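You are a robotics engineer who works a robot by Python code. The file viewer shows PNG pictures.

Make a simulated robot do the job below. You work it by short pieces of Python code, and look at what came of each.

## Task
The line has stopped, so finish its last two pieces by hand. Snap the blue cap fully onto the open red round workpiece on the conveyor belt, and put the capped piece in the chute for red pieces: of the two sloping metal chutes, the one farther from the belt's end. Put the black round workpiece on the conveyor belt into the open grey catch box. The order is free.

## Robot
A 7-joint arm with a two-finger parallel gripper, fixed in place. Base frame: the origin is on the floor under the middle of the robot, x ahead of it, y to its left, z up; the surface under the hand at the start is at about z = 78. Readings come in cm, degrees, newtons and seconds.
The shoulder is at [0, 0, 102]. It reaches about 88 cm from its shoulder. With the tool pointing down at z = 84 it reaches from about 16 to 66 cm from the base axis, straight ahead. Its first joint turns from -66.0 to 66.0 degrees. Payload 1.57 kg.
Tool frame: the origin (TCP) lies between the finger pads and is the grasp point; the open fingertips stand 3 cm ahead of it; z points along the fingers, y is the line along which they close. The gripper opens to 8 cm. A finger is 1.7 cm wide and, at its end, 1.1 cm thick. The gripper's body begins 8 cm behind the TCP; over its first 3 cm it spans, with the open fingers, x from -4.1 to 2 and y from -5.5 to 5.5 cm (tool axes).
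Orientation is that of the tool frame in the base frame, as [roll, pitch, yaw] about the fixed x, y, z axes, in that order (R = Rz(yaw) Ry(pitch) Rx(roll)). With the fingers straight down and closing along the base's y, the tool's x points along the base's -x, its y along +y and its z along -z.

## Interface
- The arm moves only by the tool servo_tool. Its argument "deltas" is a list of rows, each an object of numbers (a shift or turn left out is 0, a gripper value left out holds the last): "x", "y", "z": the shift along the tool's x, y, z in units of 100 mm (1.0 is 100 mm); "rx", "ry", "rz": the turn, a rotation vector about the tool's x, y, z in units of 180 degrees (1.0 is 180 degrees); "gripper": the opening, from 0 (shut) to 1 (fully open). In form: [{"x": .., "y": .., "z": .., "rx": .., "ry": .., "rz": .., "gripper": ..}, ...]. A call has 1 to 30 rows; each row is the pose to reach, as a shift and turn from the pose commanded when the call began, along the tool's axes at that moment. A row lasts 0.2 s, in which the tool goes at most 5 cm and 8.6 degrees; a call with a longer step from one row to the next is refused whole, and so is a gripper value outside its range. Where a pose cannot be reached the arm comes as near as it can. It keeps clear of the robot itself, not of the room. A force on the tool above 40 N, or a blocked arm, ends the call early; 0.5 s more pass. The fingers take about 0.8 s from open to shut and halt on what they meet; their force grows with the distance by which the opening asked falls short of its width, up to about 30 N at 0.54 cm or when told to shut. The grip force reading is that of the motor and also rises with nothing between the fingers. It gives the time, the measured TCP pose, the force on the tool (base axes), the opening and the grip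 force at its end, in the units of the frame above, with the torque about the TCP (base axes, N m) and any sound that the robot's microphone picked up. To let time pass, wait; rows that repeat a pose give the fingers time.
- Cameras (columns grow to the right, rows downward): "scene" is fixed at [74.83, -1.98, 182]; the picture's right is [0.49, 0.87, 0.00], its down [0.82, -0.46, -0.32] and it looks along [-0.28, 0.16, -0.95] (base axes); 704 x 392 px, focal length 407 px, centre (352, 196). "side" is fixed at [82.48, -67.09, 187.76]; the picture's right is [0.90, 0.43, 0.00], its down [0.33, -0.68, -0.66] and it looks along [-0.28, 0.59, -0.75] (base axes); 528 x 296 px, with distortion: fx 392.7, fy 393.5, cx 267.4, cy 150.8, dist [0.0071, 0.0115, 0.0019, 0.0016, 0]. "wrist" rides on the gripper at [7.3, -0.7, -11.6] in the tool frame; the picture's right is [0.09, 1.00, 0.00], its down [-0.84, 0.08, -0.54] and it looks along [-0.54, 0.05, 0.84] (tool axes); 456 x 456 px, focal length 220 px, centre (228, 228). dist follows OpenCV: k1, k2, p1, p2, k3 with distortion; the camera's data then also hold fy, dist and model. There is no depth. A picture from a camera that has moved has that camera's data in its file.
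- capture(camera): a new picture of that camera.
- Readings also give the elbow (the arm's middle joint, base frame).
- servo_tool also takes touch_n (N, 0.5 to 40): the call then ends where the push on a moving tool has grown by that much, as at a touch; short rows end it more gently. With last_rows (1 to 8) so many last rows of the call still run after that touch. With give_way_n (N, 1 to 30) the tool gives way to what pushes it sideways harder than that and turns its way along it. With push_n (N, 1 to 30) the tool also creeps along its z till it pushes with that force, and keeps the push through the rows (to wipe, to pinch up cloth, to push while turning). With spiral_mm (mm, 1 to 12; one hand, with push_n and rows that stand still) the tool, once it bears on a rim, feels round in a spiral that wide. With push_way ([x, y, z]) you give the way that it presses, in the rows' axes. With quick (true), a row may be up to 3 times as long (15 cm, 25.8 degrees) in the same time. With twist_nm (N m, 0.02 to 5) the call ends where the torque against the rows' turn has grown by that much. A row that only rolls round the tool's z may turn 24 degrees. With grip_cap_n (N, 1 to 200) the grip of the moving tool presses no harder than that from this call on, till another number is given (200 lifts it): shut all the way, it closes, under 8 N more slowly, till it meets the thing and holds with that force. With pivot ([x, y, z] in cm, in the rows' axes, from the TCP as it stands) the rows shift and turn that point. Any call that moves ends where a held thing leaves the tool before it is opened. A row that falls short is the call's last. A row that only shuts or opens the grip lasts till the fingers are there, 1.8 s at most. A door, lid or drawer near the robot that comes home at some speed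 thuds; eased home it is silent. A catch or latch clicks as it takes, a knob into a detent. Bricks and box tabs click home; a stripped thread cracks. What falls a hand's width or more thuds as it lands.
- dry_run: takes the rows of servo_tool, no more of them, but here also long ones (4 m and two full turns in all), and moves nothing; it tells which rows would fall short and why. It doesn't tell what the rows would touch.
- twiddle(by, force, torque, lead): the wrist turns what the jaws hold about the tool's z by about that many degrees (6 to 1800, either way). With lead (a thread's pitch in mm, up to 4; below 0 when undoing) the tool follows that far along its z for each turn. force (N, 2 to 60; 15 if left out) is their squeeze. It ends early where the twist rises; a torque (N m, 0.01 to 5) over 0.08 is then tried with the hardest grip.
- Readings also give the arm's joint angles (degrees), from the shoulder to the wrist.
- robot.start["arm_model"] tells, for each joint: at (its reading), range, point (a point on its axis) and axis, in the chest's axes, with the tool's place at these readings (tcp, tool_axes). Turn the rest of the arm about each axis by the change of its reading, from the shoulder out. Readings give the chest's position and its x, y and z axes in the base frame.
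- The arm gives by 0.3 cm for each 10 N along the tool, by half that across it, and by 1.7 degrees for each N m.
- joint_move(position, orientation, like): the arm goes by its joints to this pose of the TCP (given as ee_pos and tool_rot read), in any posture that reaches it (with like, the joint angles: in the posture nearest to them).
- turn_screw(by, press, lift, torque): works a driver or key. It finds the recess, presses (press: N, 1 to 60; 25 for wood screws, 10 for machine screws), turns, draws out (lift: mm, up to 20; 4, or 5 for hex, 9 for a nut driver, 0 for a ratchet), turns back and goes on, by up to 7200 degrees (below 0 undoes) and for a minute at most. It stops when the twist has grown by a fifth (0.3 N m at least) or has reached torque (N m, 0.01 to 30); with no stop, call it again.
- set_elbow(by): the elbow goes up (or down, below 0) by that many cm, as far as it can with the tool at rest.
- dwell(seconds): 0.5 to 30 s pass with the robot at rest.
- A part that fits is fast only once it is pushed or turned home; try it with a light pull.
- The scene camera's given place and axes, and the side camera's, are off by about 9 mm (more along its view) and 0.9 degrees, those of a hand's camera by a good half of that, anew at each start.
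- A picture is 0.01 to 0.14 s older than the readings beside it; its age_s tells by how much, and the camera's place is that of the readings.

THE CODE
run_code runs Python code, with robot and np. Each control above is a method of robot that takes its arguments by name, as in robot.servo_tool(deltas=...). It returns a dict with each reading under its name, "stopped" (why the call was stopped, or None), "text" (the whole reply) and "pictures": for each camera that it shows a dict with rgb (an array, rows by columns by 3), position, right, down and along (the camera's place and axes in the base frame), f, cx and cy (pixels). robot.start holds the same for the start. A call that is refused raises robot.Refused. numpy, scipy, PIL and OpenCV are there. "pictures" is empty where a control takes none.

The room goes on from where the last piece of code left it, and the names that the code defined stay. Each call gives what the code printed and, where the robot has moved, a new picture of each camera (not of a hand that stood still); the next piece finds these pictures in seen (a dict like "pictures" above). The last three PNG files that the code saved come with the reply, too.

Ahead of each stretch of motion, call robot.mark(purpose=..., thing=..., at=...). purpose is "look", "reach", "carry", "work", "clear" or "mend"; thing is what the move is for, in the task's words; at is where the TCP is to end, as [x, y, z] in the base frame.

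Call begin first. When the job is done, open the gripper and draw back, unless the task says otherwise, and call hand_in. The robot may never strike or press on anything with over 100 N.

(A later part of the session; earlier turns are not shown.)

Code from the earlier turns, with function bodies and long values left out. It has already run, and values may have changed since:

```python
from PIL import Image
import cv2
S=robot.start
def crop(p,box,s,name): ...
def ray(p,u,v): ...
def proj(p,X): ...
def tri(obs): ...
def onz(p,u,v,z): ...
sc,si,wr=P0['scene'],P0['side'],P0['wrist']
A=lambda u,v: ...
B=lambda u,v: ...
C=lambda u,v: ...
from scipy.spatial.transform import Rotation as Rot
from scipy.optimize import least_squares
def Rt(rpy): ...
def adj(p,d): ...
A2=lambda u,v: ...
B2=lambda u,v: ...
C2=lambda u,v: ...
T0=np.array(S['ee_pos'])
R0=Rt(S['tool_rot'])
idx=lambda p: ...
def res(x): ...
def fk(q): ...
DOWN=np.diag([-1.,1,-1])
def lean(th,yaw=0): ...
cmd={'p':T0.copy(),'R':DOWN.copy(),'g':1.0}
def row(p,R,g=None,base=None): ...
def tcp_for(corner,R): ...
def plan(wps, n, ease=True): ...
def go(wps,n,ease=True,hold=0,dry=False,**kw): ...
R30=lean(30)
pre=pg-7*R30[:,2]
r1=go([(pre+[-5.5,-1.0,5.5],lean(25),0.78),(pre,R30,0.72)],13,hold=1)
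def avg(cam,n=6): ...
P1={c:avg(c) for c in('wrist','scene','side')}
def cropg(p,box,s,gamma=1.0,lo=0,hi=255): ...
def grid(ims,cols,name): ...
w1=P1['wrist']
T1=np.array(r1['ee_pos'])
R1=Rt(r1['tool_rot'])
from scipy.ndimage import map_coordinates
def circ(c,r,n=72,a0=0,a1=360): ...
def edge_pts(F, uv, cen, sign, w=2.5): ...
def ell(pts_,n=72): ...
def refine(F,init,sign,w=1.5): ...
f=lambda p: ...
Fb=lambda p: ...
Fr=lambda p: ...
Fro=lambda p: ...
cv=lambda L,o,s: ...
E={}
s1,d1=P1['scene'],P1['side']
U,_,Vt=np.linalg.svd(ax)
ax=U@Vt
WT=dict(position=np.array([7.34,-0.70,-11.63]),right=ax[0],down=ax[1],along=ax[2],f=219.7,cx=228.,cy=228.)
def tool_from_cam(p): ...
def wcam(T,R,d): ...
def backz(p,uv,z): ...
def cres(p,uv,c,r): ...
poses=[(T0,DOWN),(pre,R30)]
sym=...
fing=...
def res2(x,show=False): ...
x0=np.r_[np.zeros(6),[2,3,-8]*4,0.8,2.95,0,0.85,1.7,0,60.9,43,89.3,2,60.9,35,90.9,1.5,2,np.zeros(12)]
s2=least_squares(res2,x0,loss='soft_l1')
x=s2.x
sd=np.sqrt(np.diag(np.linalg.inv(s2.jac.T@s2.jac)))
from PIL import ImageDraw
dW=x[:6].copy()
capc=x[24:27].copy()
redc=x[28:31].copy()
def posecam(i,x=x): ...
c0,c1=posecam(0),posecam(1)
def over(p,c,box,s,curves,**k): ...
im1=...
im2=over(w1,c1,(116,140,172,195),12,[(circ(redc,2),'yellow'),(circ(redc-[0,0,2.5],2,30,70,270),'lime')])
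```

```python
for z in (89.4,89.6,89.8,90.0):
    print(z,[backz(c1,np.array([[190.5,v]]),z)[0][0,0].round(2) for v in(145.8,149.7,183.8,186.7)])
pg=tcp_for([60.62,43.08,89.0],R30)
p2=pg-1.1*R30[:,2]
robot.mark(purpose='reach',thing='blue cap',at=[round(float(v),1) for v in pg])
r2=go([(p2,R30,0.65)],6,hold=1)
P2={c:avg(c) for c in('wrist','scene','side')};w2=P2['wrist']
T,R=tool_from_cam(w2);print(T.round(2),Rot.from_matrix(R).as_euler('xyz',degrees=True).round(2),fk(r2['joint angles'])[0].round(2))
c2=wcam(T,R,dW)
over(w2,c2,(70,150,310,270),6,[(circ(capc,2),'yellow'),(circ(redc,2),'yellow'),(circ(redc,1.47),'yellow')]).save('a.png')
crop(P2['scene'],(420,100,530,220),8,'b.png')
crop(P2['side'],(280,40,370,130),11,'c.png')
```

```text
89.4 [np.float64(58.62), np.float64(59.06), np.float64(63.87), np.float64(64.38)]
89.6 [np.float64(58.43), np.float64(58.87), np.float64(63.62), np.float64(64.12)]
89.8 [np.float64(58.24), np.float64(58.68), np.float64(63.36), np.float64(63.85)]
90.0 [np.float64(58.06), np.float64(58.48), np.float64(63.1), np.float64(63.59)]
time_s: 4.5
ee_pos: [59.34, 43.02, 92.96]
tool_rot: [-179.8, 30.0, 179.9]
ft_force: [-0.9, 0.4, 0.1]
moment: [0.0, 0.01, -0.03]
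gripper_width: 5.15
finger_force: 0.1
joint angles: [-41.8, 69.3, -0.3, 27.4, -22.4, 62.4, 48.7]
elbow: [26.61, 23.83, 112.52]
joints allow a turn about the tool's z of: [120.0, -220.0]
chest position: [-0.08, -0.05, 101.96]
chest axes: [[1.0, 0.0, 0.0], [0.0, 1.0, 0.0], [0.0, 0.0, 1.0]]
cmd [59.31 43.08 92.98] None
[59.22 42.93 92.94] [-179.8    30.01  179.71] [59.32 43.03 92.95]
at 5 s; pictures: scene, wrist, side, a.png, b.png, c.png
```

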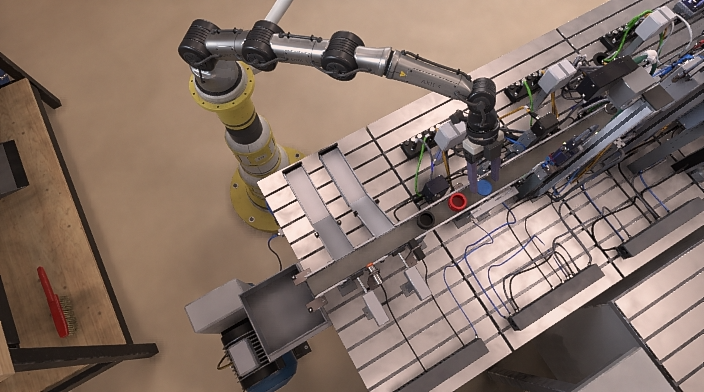

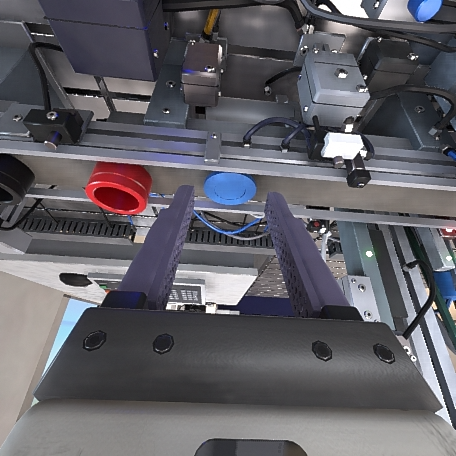

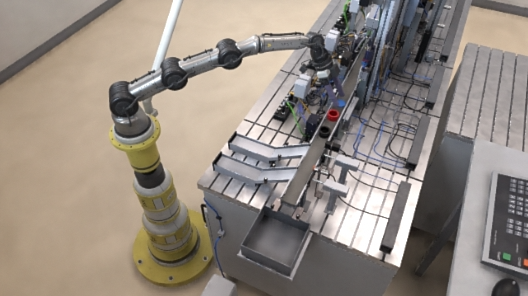

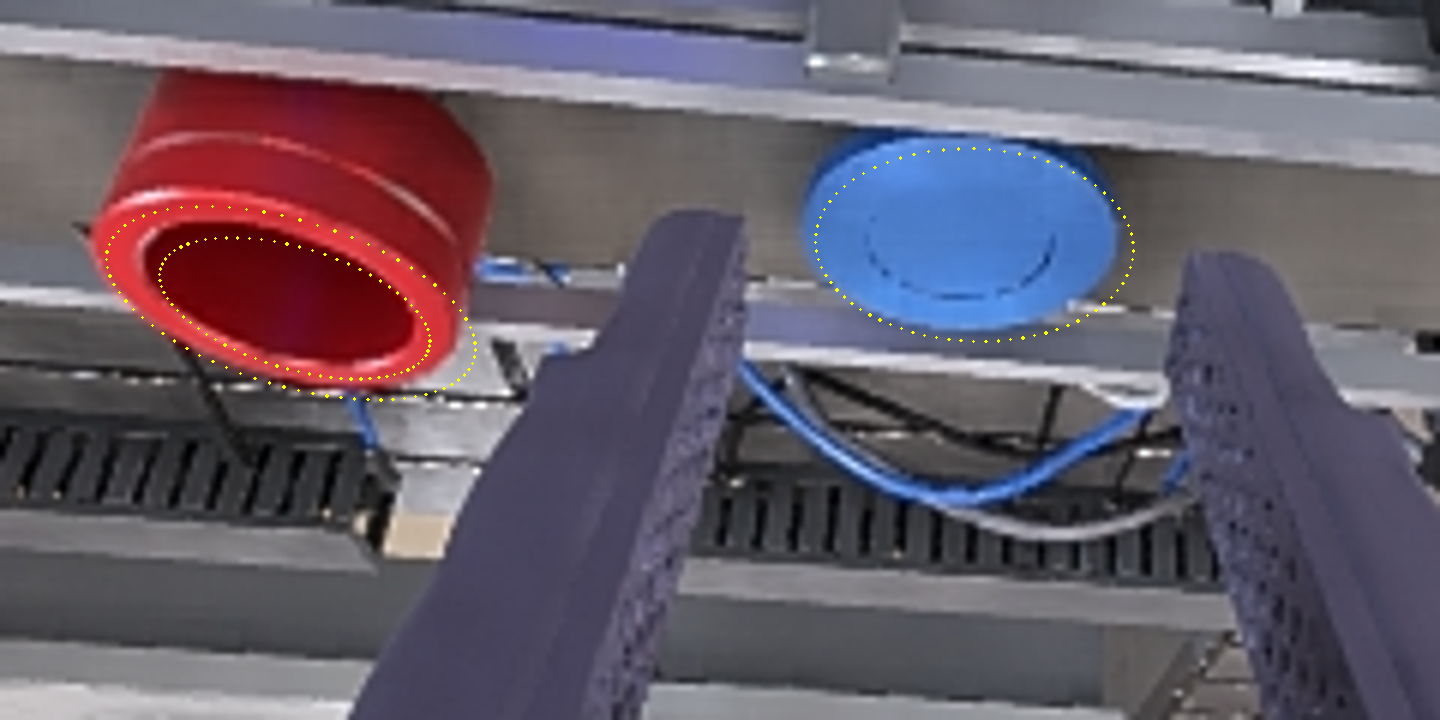

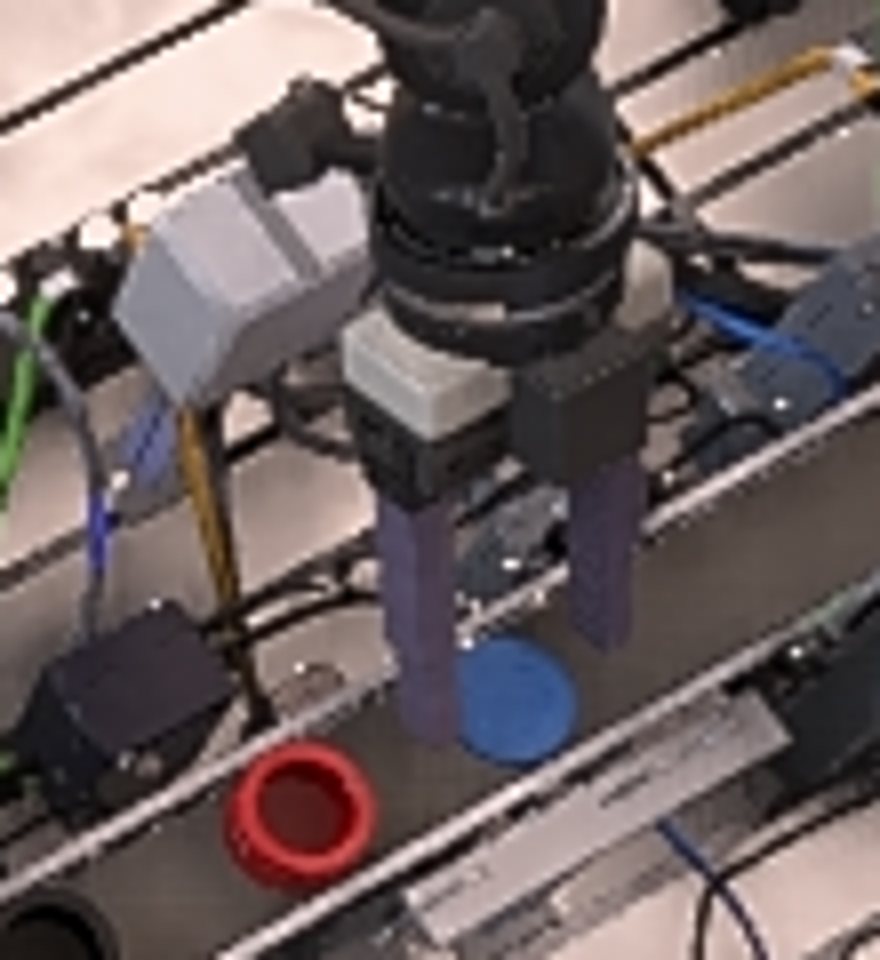

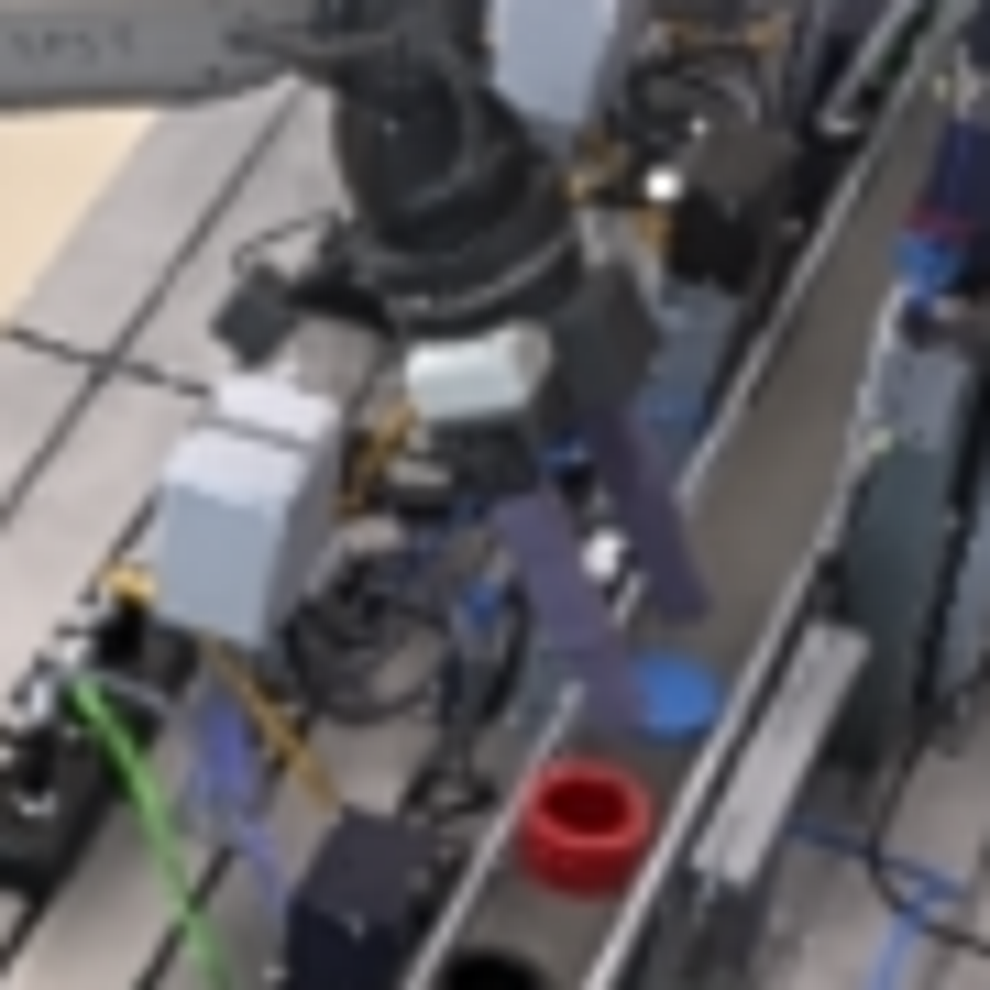

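```python
E['cap',2]=refine(Fb(w2),cv([(805,222),(850,160),(960,134),(1070,165),(1119,235),(1070,305),(965,329),(850,295)],(70,150),6),-1)
E['redi',2]=refine(Fr(w2),cv([(145,262),(175,230),(235,222),(340,250),(415,322),(390,353),(330,360),(210,325)],(70,150),6),1)
E['redo',2]=refine(Fro(w2),cv([(90,245),(130,200),(205,188),(350,225),(460,330),(425,375),(350,386),(180,335)],(70,150),6),-1)
def meanpose(r,p=None):
    L=[(np.array(r['ee_pos']),Rt(r['tool_rot'])),fk(r['joint angles'])[:2]]
    if p is not None:L.append(tool_from_cam(p))
    return np.mean([l[0] for l in L],0),Rot.from_matrix([l[1] for l in L]).mean().as_matrix()
for name,poses in (('cmd',[(T0,DOWN),(pre,R30),(p2,R30)]),('fk',[fk(r['joint angles'])[:2] for r in(S,r1,r2)]),('mean',[meanpose(S,wr),meanpose(r1,w1),meanpose(r2,w2)])):
    x0=np.r_[x[:33],np.zeros(18)]
    s2=least_squares(res2,x0,loss='soft_l1');x=s2.x
    sd=np.sqrt(np.diag(np.linalg.inv(s2.jac.T@s2.jac)))
    print(name,round(s2.cost,1),'cam',x[:6].round(2),x[18:21].round(2));print(' cap',x[24:28].round(2),sd[24:28].round(2),'red',x[28:33].round(2));print(x[33:].round(2))
    e=x[45:51];T,R=poses[2];T=T+e[:3];R=Rot.from_rotvec(np.radians(e[3:])).as_matrix()@R
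    print(' cap - finger corner',(x[24:27]-(T+R@[0.85,0,3])).round(2),'red-cap',(x[28:31]-x[24:27]).round(2))
res2(x,True)
im=cropg(w2,(70,150,310,270),6);D=ImageDraw.Draw(im)
for k in('cap','redi','redo'):
    for u,v in (E[k,2]-[70,150])*6:D.ellipse([u-1,v-1,u+1,v+1],fill='yellow')
im.save('a.png')
```

```text
cmd 55.7 cam [-0.44 -0.12 -0.09 -0.21  0.03  0.27] [0.77 2.95 0.08]
 cap [61.08 43.06 89.42  2.01] [0.26 0.06 0.22 0.03] red [61.02 35.06 91.08  1.47  2.  ]
[ 0.01  0.01  0.02 -0.   -0.09  0.05  0.02 -0.04 -0.07  0.22  0.18 -0.08 -0.03  0.02  0.03 -0.01 -0.    0.04]
 cap - finger corner [ 1.04 -0.04 -0.57] red-cap [-0.06 -8.    1.67]
fk 54.4 cam [-0.41 -0.12 -0.11 -0.22 -0.06  0.28] [0.78 2.95 0.09]
 cap [60.97 43.   89.44  2.  ] [0.26 0.06 0.21 0.03] red [60.91 35.03 91.09  1.46  1.99]
[ 0.01  0.01  0.02  0.   -0.11  0.02  0.03 -0.04 -0.02  0.08  0.05 -0.05 -0.05  0.03 -0.    0.1   0.06  0.02]
 cap - finger corner [ 0.94 -0.05 -0.49] red-cap [-0.06 -7.97  1.65]
mean 53.5 cam [-0.45 -0.11 -0.05 -0.2   0.    0.32] [0.77 2.95 0.07]
 cap [61.02 42.95 89.38  2.  ] [0.25 0.06 0.21 0.03] red [60.95 34.97 91.03  1.46  1.99]
[ 0.01  0.    0.01 -0.03 -0.04  0.02  0.03 -0.02 -0.    0.1   0.03 -0.05 -0.04  0.02 -0.    0.09  0.03  0.03]
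 cap - finger corner [ 1.01 -0.05 -0.54] red-cap [-0.07 -7.98  1.65]
cap 1 0.02 0.21
redi 1 0.12 0.24
redo 1 -0.02 0.38
cap 0 0.07 0.21
redi 0 -0.2 0.13
cap 2 -0.04 0.29
redi 2 -0.04 0.31
redo 2 -0.05 0.64
at 5 s; pictures: a.png
```

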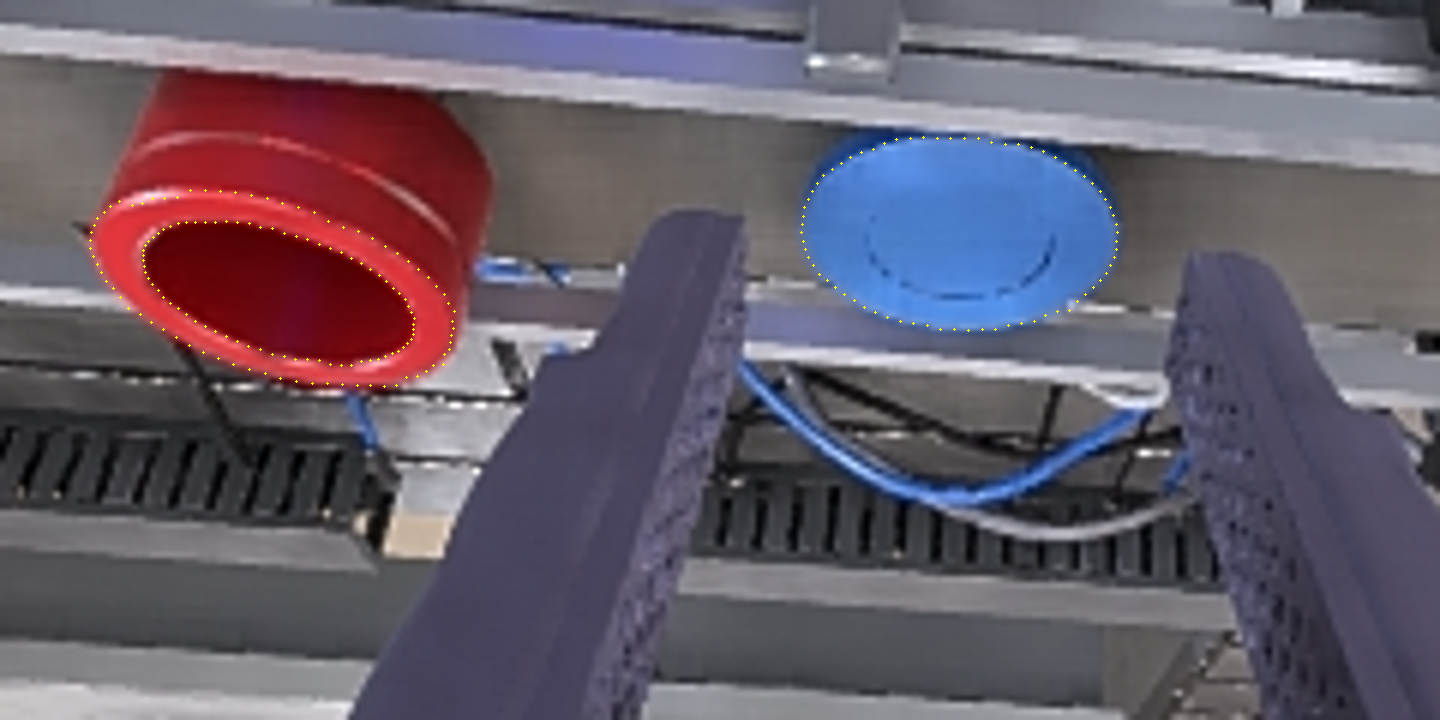

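```python
dW=x[:6].copy()
pg=p2+[0.70,-0.05,-1.14]
robot.mark(purpose='reach',thing='blue cap',at=[round(float(v),1) for v in pg])
r3=go([(pg,R30,0.60)],3,touch_n=4)
if r3['stopped'] is None:
    r4=robot.servo_tool(deltas=[{'gripper':0.0}],grip_cap_n=15);cmd['g']=0.0;print(r4['text'])
P3={c:avg(c) for c in('wrist','scene','side')};w3=P3['wrist']
cropg(w3,(70,150,310,270),6).save('a.png')
crop(P3['scene'],(420,100,530,220),8,'b.png')
```

```text
time_s: 5.6
ee_pos: [60.11, 42.88, 91.8]
tool_rot: [-179.8, 30.0, 179.9]
ft_force: [0.4, 0.5, -0.1]
moment: [0.0, 0.02, 0.02]
gripper_width: 4.82
finger_force: 0.1
joint angles: [-41.3, 72.9, -1.8, 24.0, -22.0, 63.4, 47.7]
elbow: [26.86, 23.9, 110.64]
joints allow a turn about the tool's z of: [120.0, -220.0]
chest position: [-0.08, -0.05, 101.96]
chest axes: [[1.0, 0.0, 0.0], [0.0, 1.0, 0.0], [0.0, 0.0, 1.0]]
cmd [60.01 43.03 91.84] None
time_s: 6.3
ee_pos: [60.11, 42.88, 91.81]
tool_rot: [-179.8, 30.0, 179.9]
ft_force: [0.0, 0.0, 0.0]
mean force: [0.33, 0.06, 0.44]
moment: [0.03, 0.0, 0.01]
gripper_width: 3.88
finger_force: 13.7
joint angles: [-41.3, 72.9, -1.8, 24.0, -22.0, 63.4, 47.7]
elbow: [26.86, 23.9, 110.64]
joints allow a turn about the tool's z of: [120.0, -220.0]
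chest position: [-0.08, -0.05, 101.96]
chest axes: [[1.0, 0.0, 0.0], [0.0, 1.0, 0.0], [0.0, 0.0, 1.0]]
at 6 s; pictures: scene, wrist, side, a.png, b.png
```

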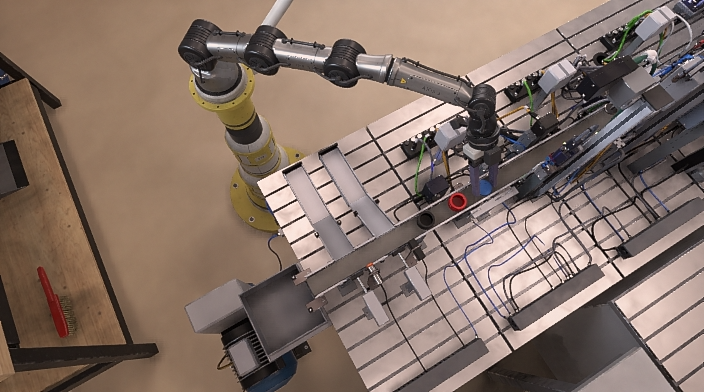

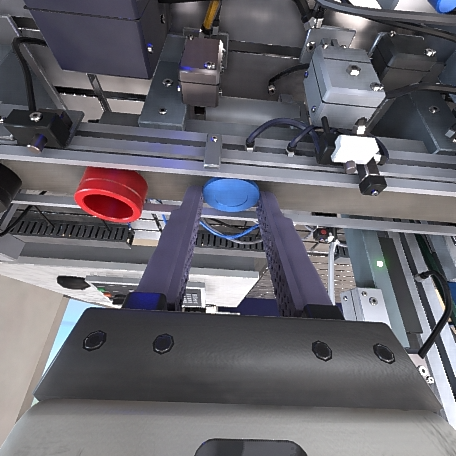

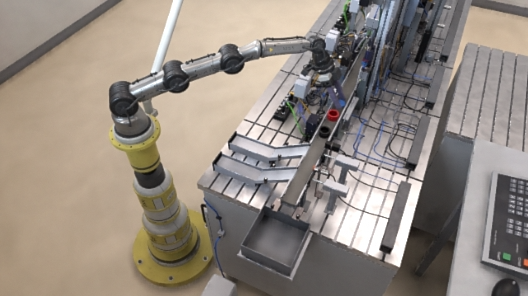

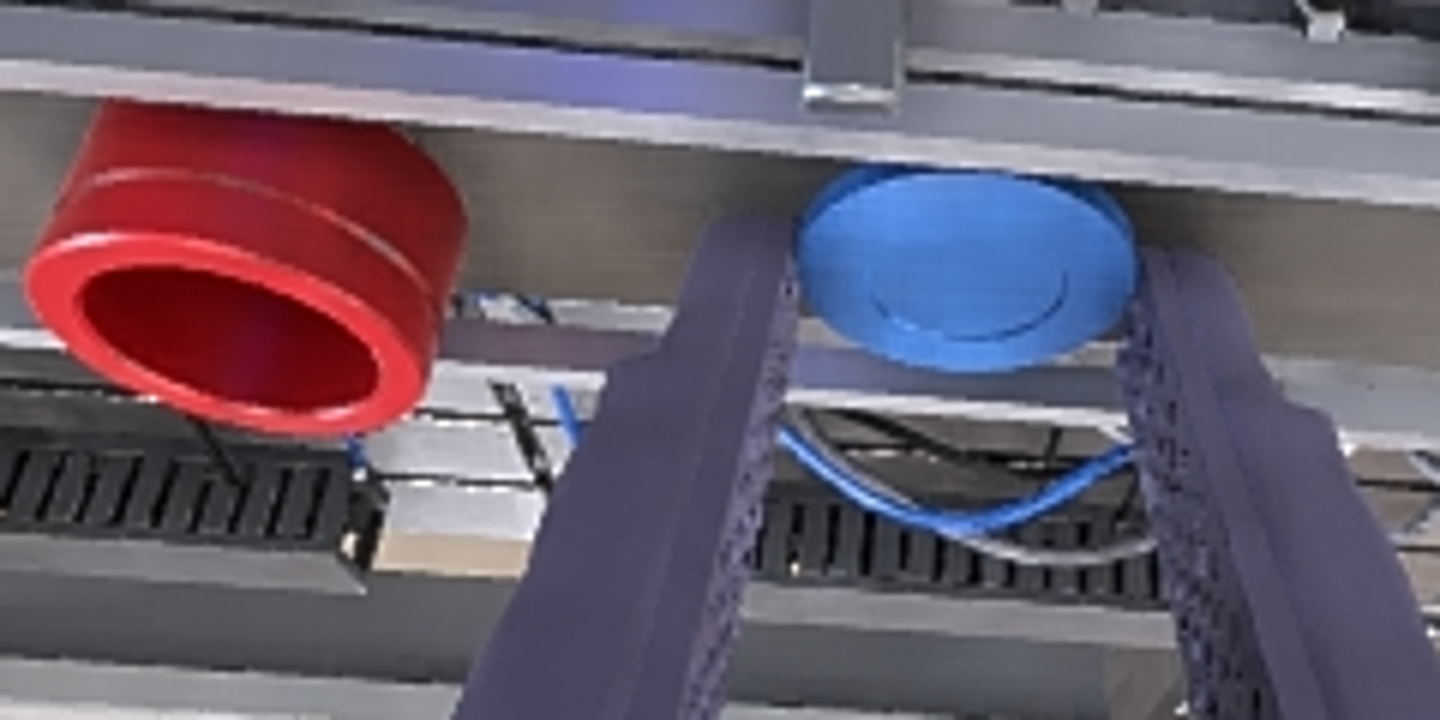

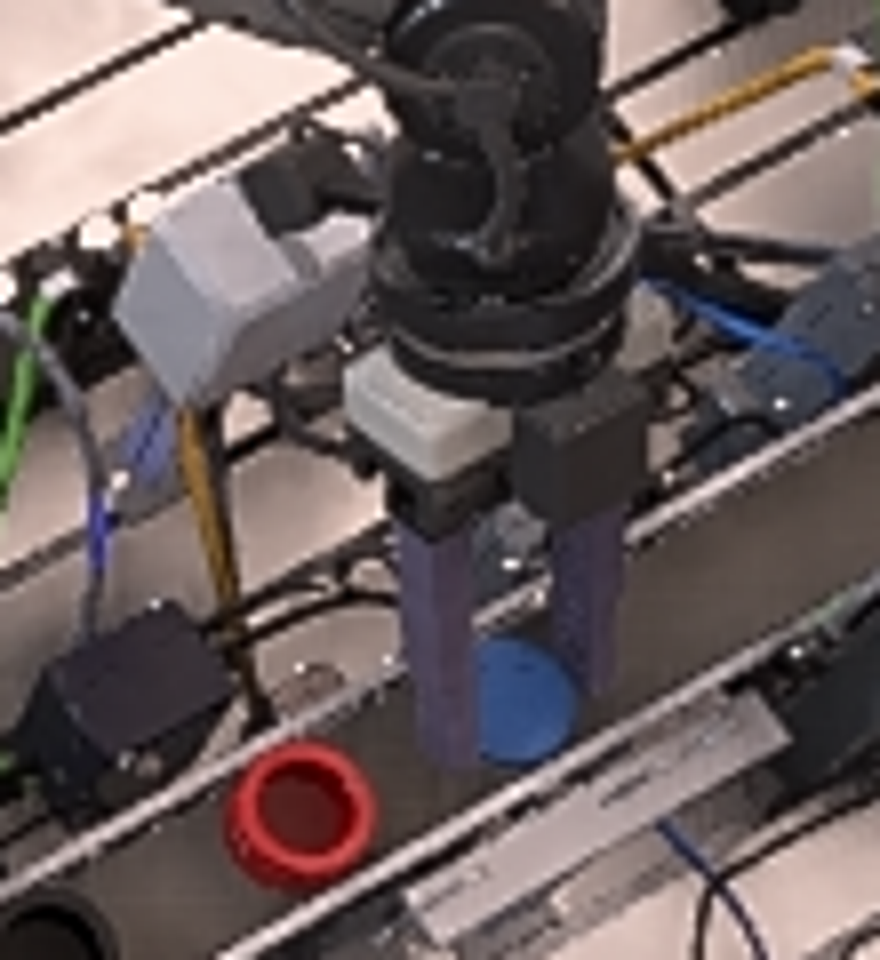

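```python
E3c=refine(Fb(w3),cv([(799,258),(850,198),(965,171),(1085,203),(1135,272),(1085,345),(970,371),(850,335)],(70,150),6),-1)
E3r=refine(Fr(w3),cv([(80,298),(115,270),(180,265),(300,298),(378,375),(350,405),(290,410),(150,365)],(70,150),6),1)
def fitc(c,uv,r,x0): 
    s=least_squares(lambda X:cres(c,uv,X,r),x0,loss='soft_l1',f_scale=0.4);return s.x.round(3),s.fun.std().round(2)
c3=wcam(pg,R30,dW)
a=fitc(c3,E3c,2.0,capc);b=fitc(c3,E3r,1.46,redc);print(a,b,b[0]-a[0])
ph=pg+[-0.06,-7.98,3.3]
robot.mark(purpose='carry',thing='blue cap',at=[round(float(v),1) for v in pg+[-0.06,-7.98,1.9]])
r5=go([(pg+[-0.1,-0.3,2.0],R30,0),(pg+[-0.2,-2.0,3.8],R30,0),(pg+[-0.1,-6.3,4.0],R30,0),(ph,R30,0)],11,hold=1)
P4={c:avg(c) for c in('wrist','scene','side')};w4=P4['wrist']
cropg(w4,(170,140,290,230),11).save('a.png')
crop(P4['scene'],(420,160,500,230),12,'b.png')
crop(P4['side'],(305,90,360,145),18,'c.png')
```

```text
(array([61.041, 43.05 , 89.399]), np.float64(0.55)) (array([60.986, 35.078, 91.025]), np.float64(0.4)) [-0.055 -7.972  1.626]
time_s: 9.0
ee_pos: [59.9, 35.06, 95.15]
tool_rot: [-179.8, 30.0, 179.9]
ft_force: [-0.2, -0.6, -0.2]
moment: [0.0, 0.01, -0.01]
gripper_width: 3.88
finger_force: 12.9
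joint angles: [-35.7, 50.5, 9.4, 48.2, -23.0, 49.3, 47.6]
elbow: [25.72, 18.37, 120.26]
joints allow a turn about the tool's z of: [120.0, -220.0]
chest position: [-0.08, -0.05, 101.96]
chest axes: [[1.0, 0.0, 0.0], [0.0, 1.0, 0.0], [0.0, 0.0, 1.0]]
cmd [59.95 35.05 95.14] None
at 9 s; pictures: scene, wrist, side, a.png, b.png, c.png
```

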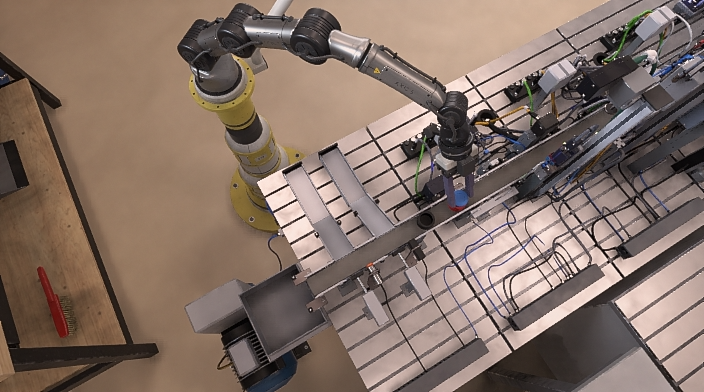

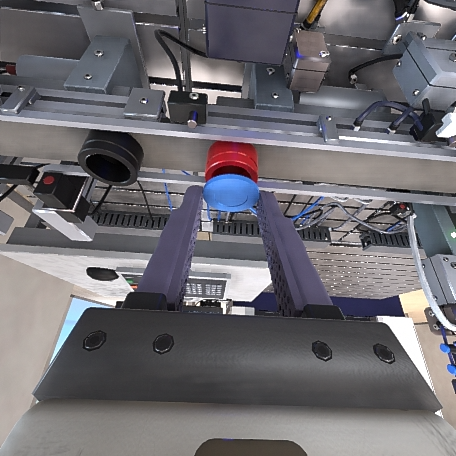

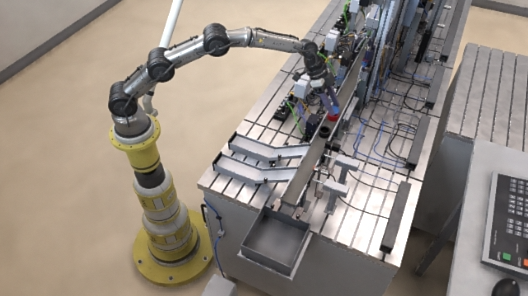

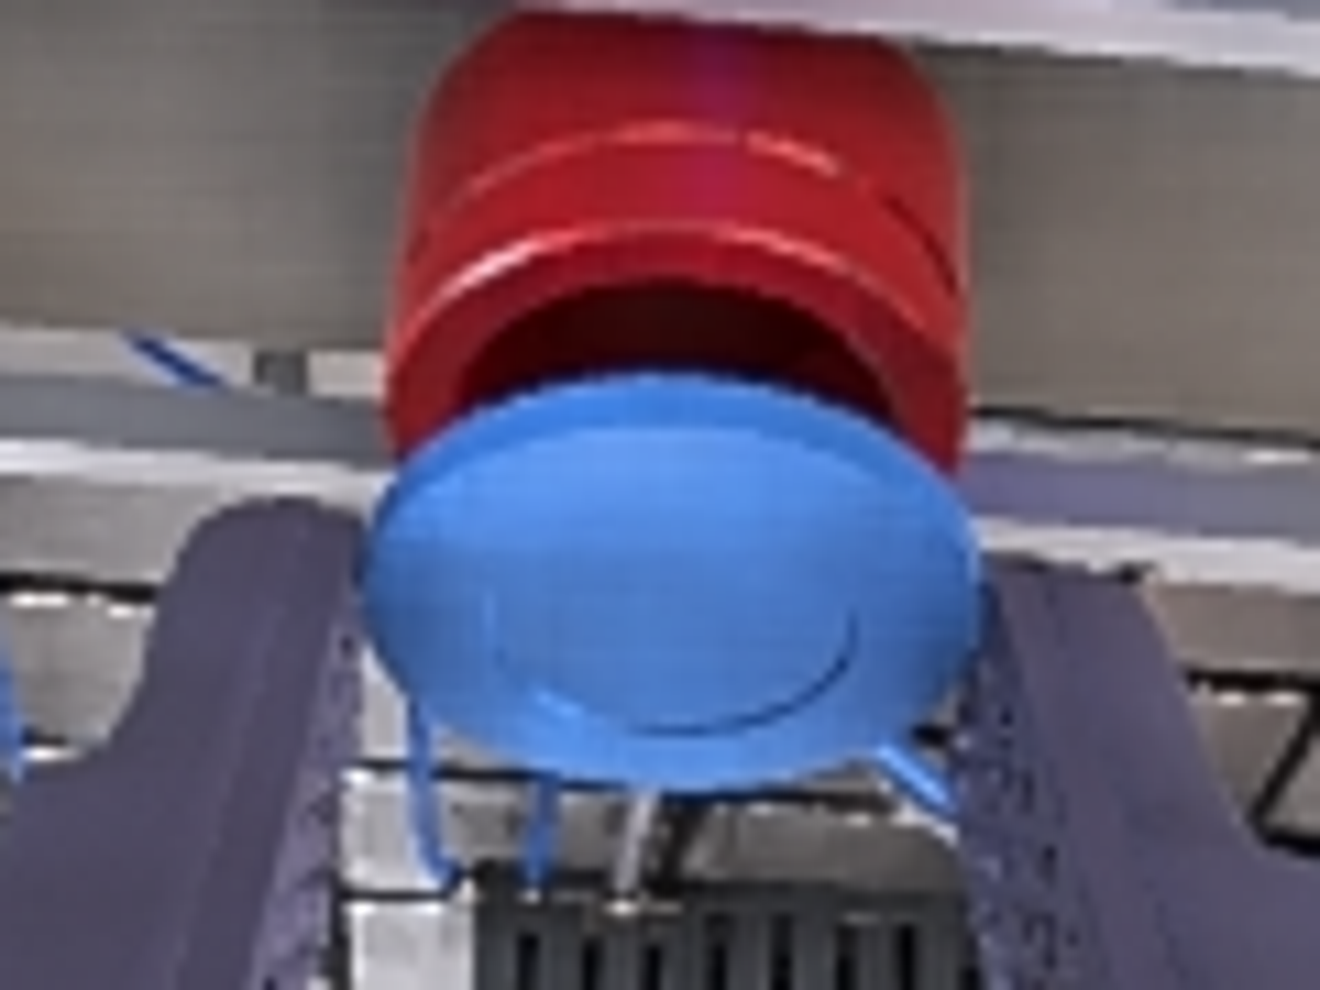

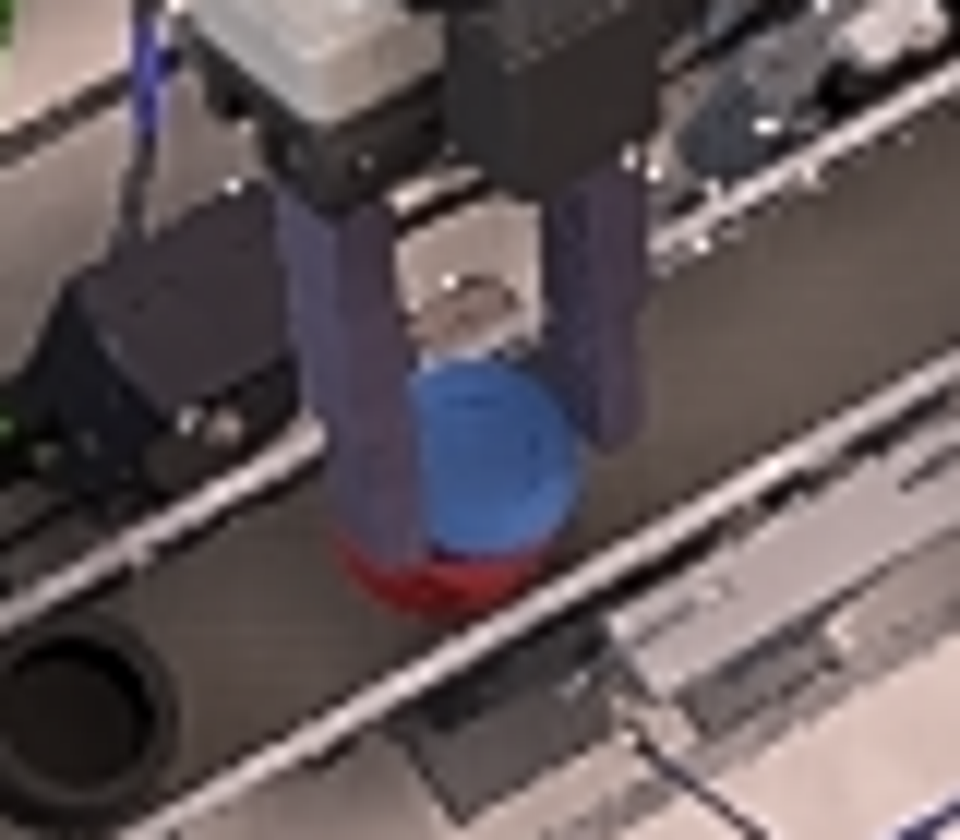

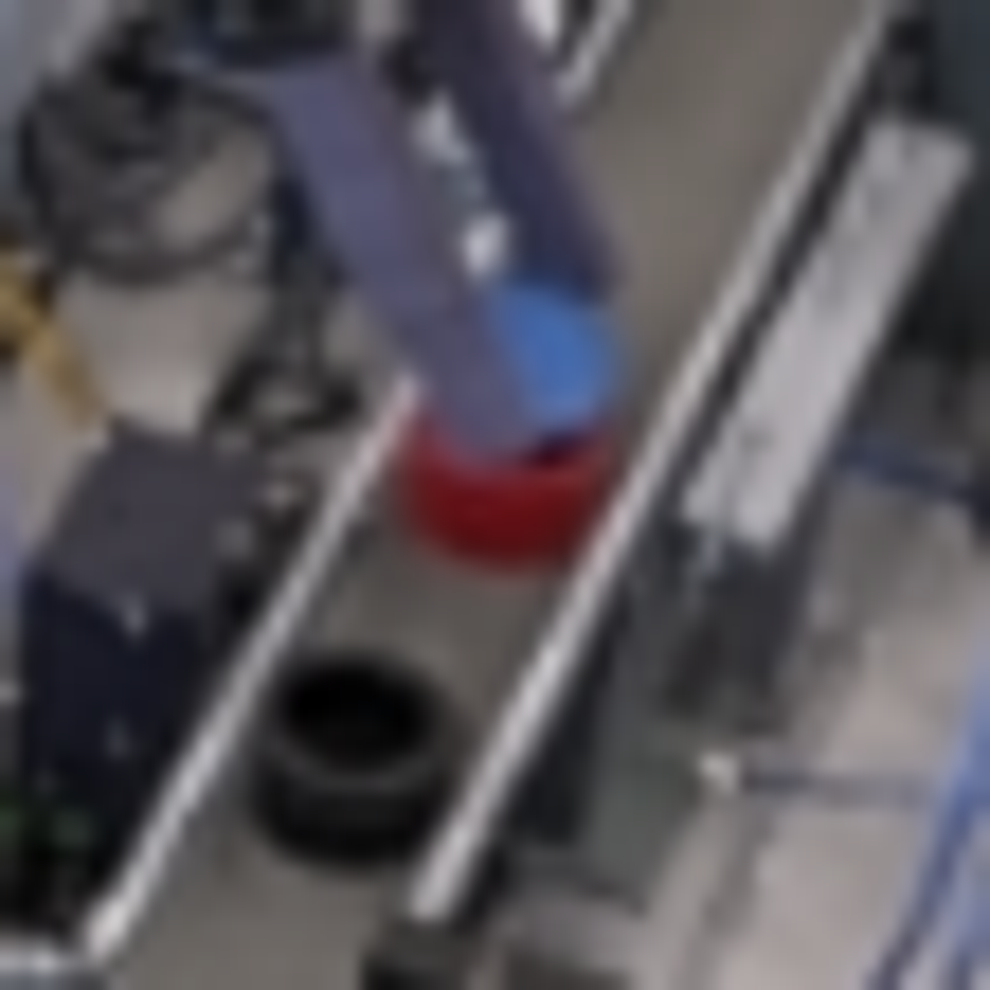

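```python
c4=wcam(ph,R30,dW)
capn=a[0]+(ph-pg);redn=b[0]
over(w4,c4,(170,140,290,230),11,[(circ(capn,2),'yellow'),(circ(capn-[0,0,.3],2,30,90,270),'lime'),(circ(redn,1.99,40,80,280),'yellow'),(circ(redn,1.46,40,90,270),'cyan')]).save('a.png')
uv=proj(c4,circ(redn,1.46,40,115,245));q=edge_pts(Fr(w4),uv,proj(c4,redn),1,2.0)
s=least_squares(lambda X:cres(c4,q,np.r_[X,redn[2]],1.46),redn[:2]);print('red from inner arc',s.x.round(3),s.fun.std().round(2),'cap',capn)
q2=np.vstack([edge_pts(Fro(w4),proj(c4,circ(redn,1.99,8,a0,a0+20)),proj(c4,redn),-1,2.0) for a0 in(85,255)])
s=least_squares(lambda X:np.r_[cres(c4,q,np.r_[X,redn[2]],1.46),cres(c4,q2,np.r_[X,redn[2]],1.99)],redn[:2]);print(s.x.round(3))
# black piece
cropg(w4,(65,120,155,200),12,0.6,0,160).save('b.png')
```

```text
red from inner arc [61.057 35.026] 0.19 cap [60.981 35.07  92.699]
[61.054 35.033]
at 9 s; pictures: a.png, b.png
```

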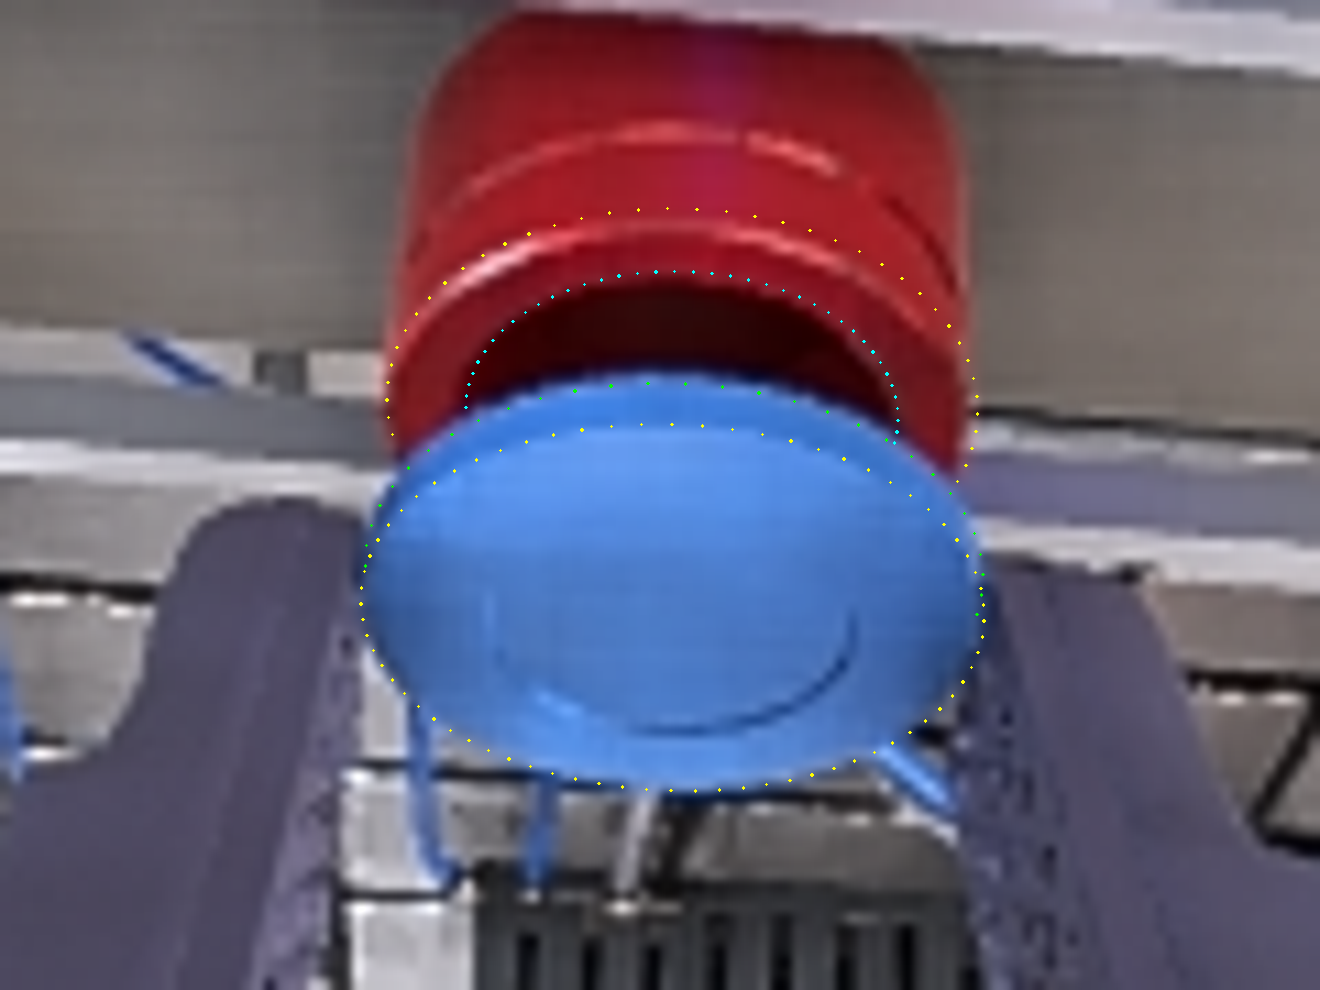

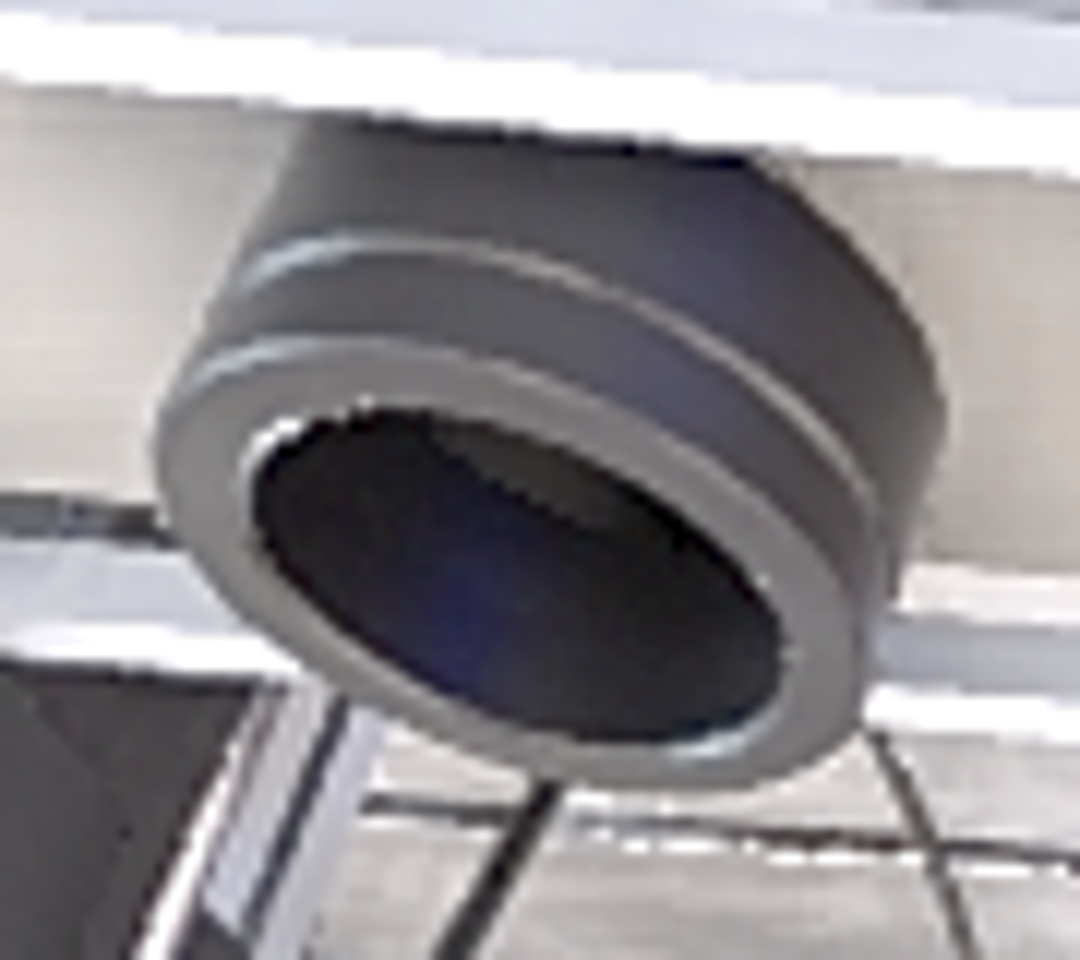

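```python
Eb=refine(f(w4).mean(2),cv([(250,495),(300,425),(400,407),(620,480),(782,650),(740,725),(630,742),(380,660)],(65,120),12),1)
print('black',fitc(c4,Eb,1.46,[61,26,90.8]))
pt=ph+[0.05,-0.04,-1.45]
robot.mark(purpose='carry',thing='blue cap',at=[round(float(v),1) for v in pt])
r6=go([(ph+[0.05,-0.04,-0.5],R30,0),(pt,R30,0)],8,ease=False,touch_n=5)
P5={c:avg(c) for c in('wrist','scene','side')};w5=P5['wrist']
print(fk(r6['joint angles'])[0].round(2),fk(r5['joint angles'])[0].round(2))
over(w5,c4,(170,140,290,230),11,[(circ(capn,2),'yellow')]).save('a.png')
```

```text
black (array([61.073, 26.08 , 91.028]), np.float64(0.25))
time_s: 11.4
ee_pos: [60.02, 35.01, 94.0]
tool_rot: [-179.8, 30.0, 179.9]
ft_force: [0.2, -0.3, 0.1]
moment: [0.01, 0.01, -0.05]
gripper_width: 3.91
finger_force: 13.2
joint angles: [-35.6, 51.0, 10.0, 48.3, -23.4, 48.2, 48.1]
elbow: [25.93, 18.36, 120.12]
joints allow a turn about the tool's z of: [120.0, -220.0]
chest position: [-0.08, -0.05, 101.96]
chest axes: [[1.0, 0.0, 0.0], [0.0, 1.0, 0.0], [0.0, 0.0, 1.0]]
stopped in row 8: the force on the tool changed by as much as was asked; the commanded pose now lies on the row's line, as far along as the tool got
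cmd [60.02 35.01 94.  ] stopped in row 8: the force on the tool changed by as much as was asked; the commanded pose now lies on the row's line, as far along as the tool got
[60.05 34.95 94.05] [59.92 35.   95.11]
at 11 s; pictures: scene, wrist, side, a.png
```

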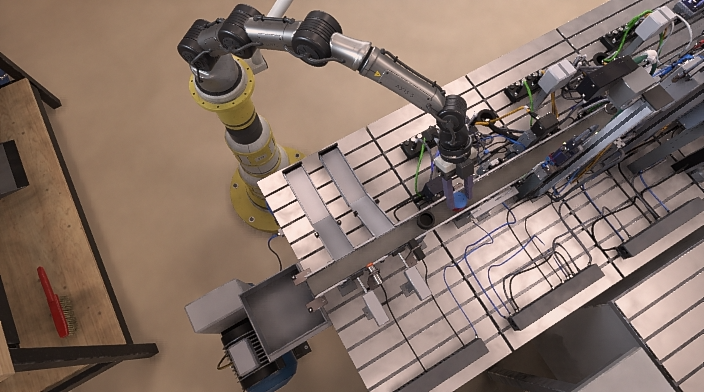

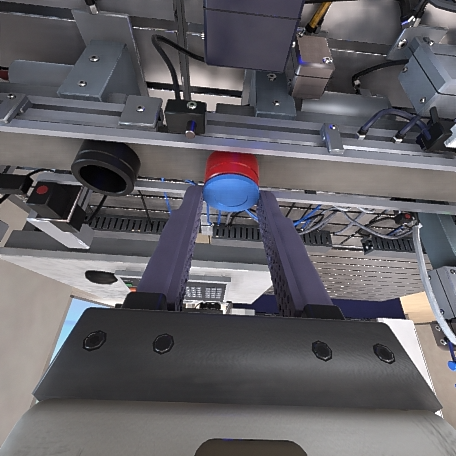

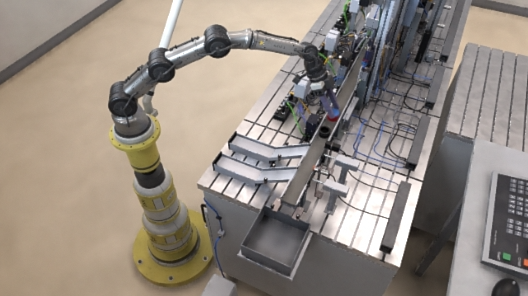

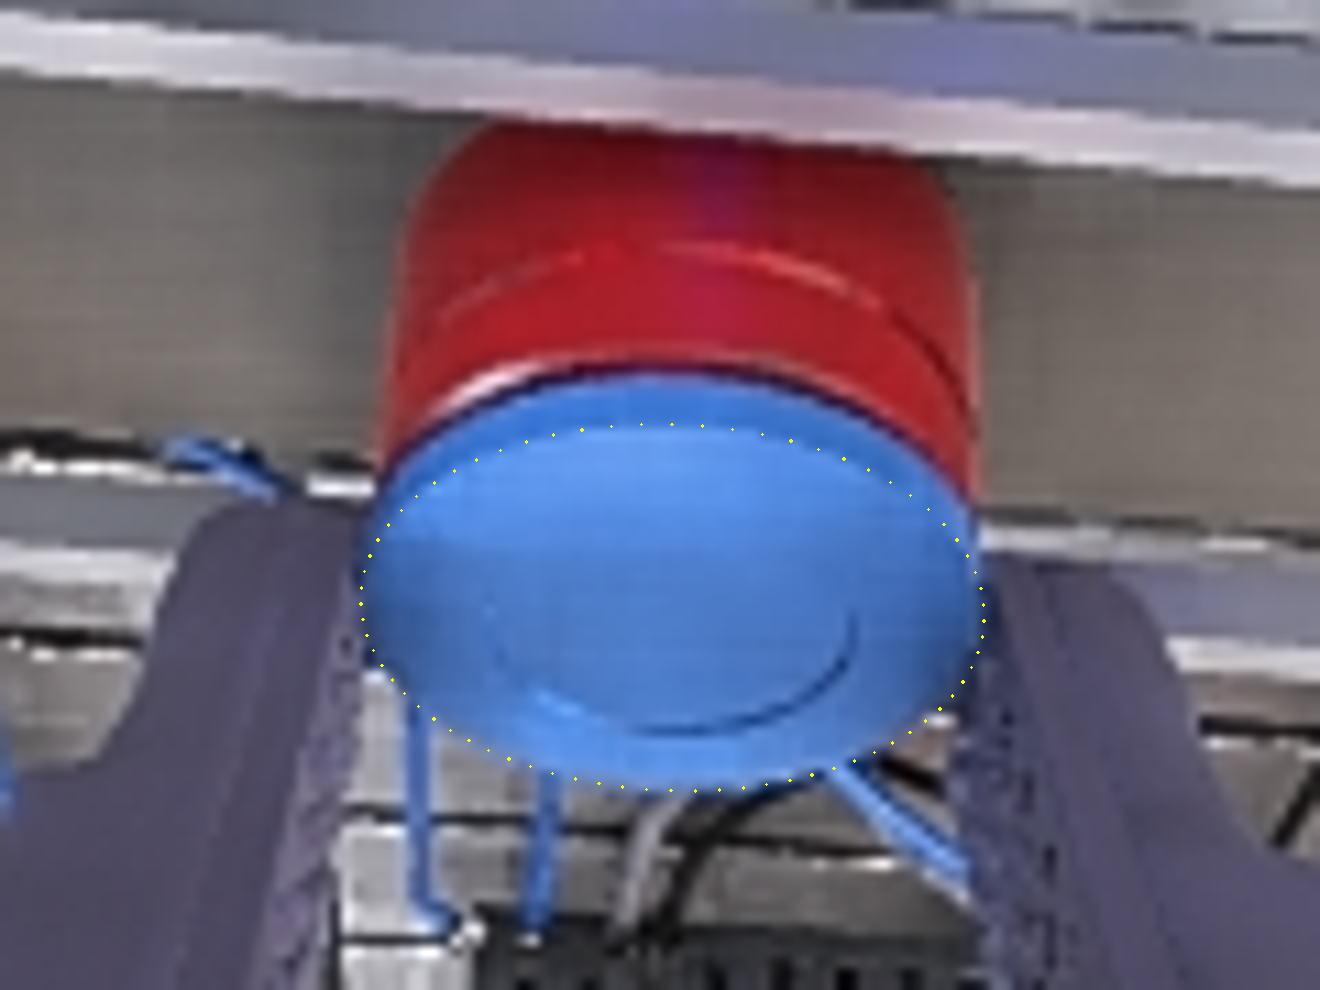

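```python
cmd.update(p=np.array([60.0,35.01,94.03]),R=R30)
robot.mark(purpose='work',thing='blue cap',at=[60.0,35.0,93.8])
r7=go([(cmd['p']+[0.12,0,-1.0],R30,0)],8,ease=False,hold=2,touch_n=30,grip_cap_n=22)
P6={c:avg(c) for c in('wrist','scene','side')};w6=P6['wrist']
print(fk(r7['joint angles'])[0].round(2))
over(w6,c4,(170,140,290,230),11,[(circ(capn,2),'yellow')]).save('a.png')
```

```text
time_s: 13.8
ee_pos: [60.18, 35.09, 93.95]
tool_rot: [180.0, 30.4, -179.9]
ft_force: [-1.8, -3.3, 10.0]
mean force: [-3.03, -2.33, 11.03]
moment: [-0.17, -0.03, -0.05]
gripper_width: 3.89
finger_force: 17.6
joint angles: [-35.6, 50.8, 10.3, 48.6, -23.6, 47.3, 48.2]
elbow: [25.93, 18.36, 120.12]
joints allow a turn about the tool's z of: [120.0, -220.0]
chest position: [-0.1, -0.06, 101.96]
chest axes: [[1.0, 0.0, 0.0002], [0.0, 1.0, 0.0002], [-0.0002, -0.0002, 1.0]]
cmd [60.12 35.01 93.03] None
[60.12 35.05 93.94]
at 14 s; pictures: scene, wrist, side, a.png
```

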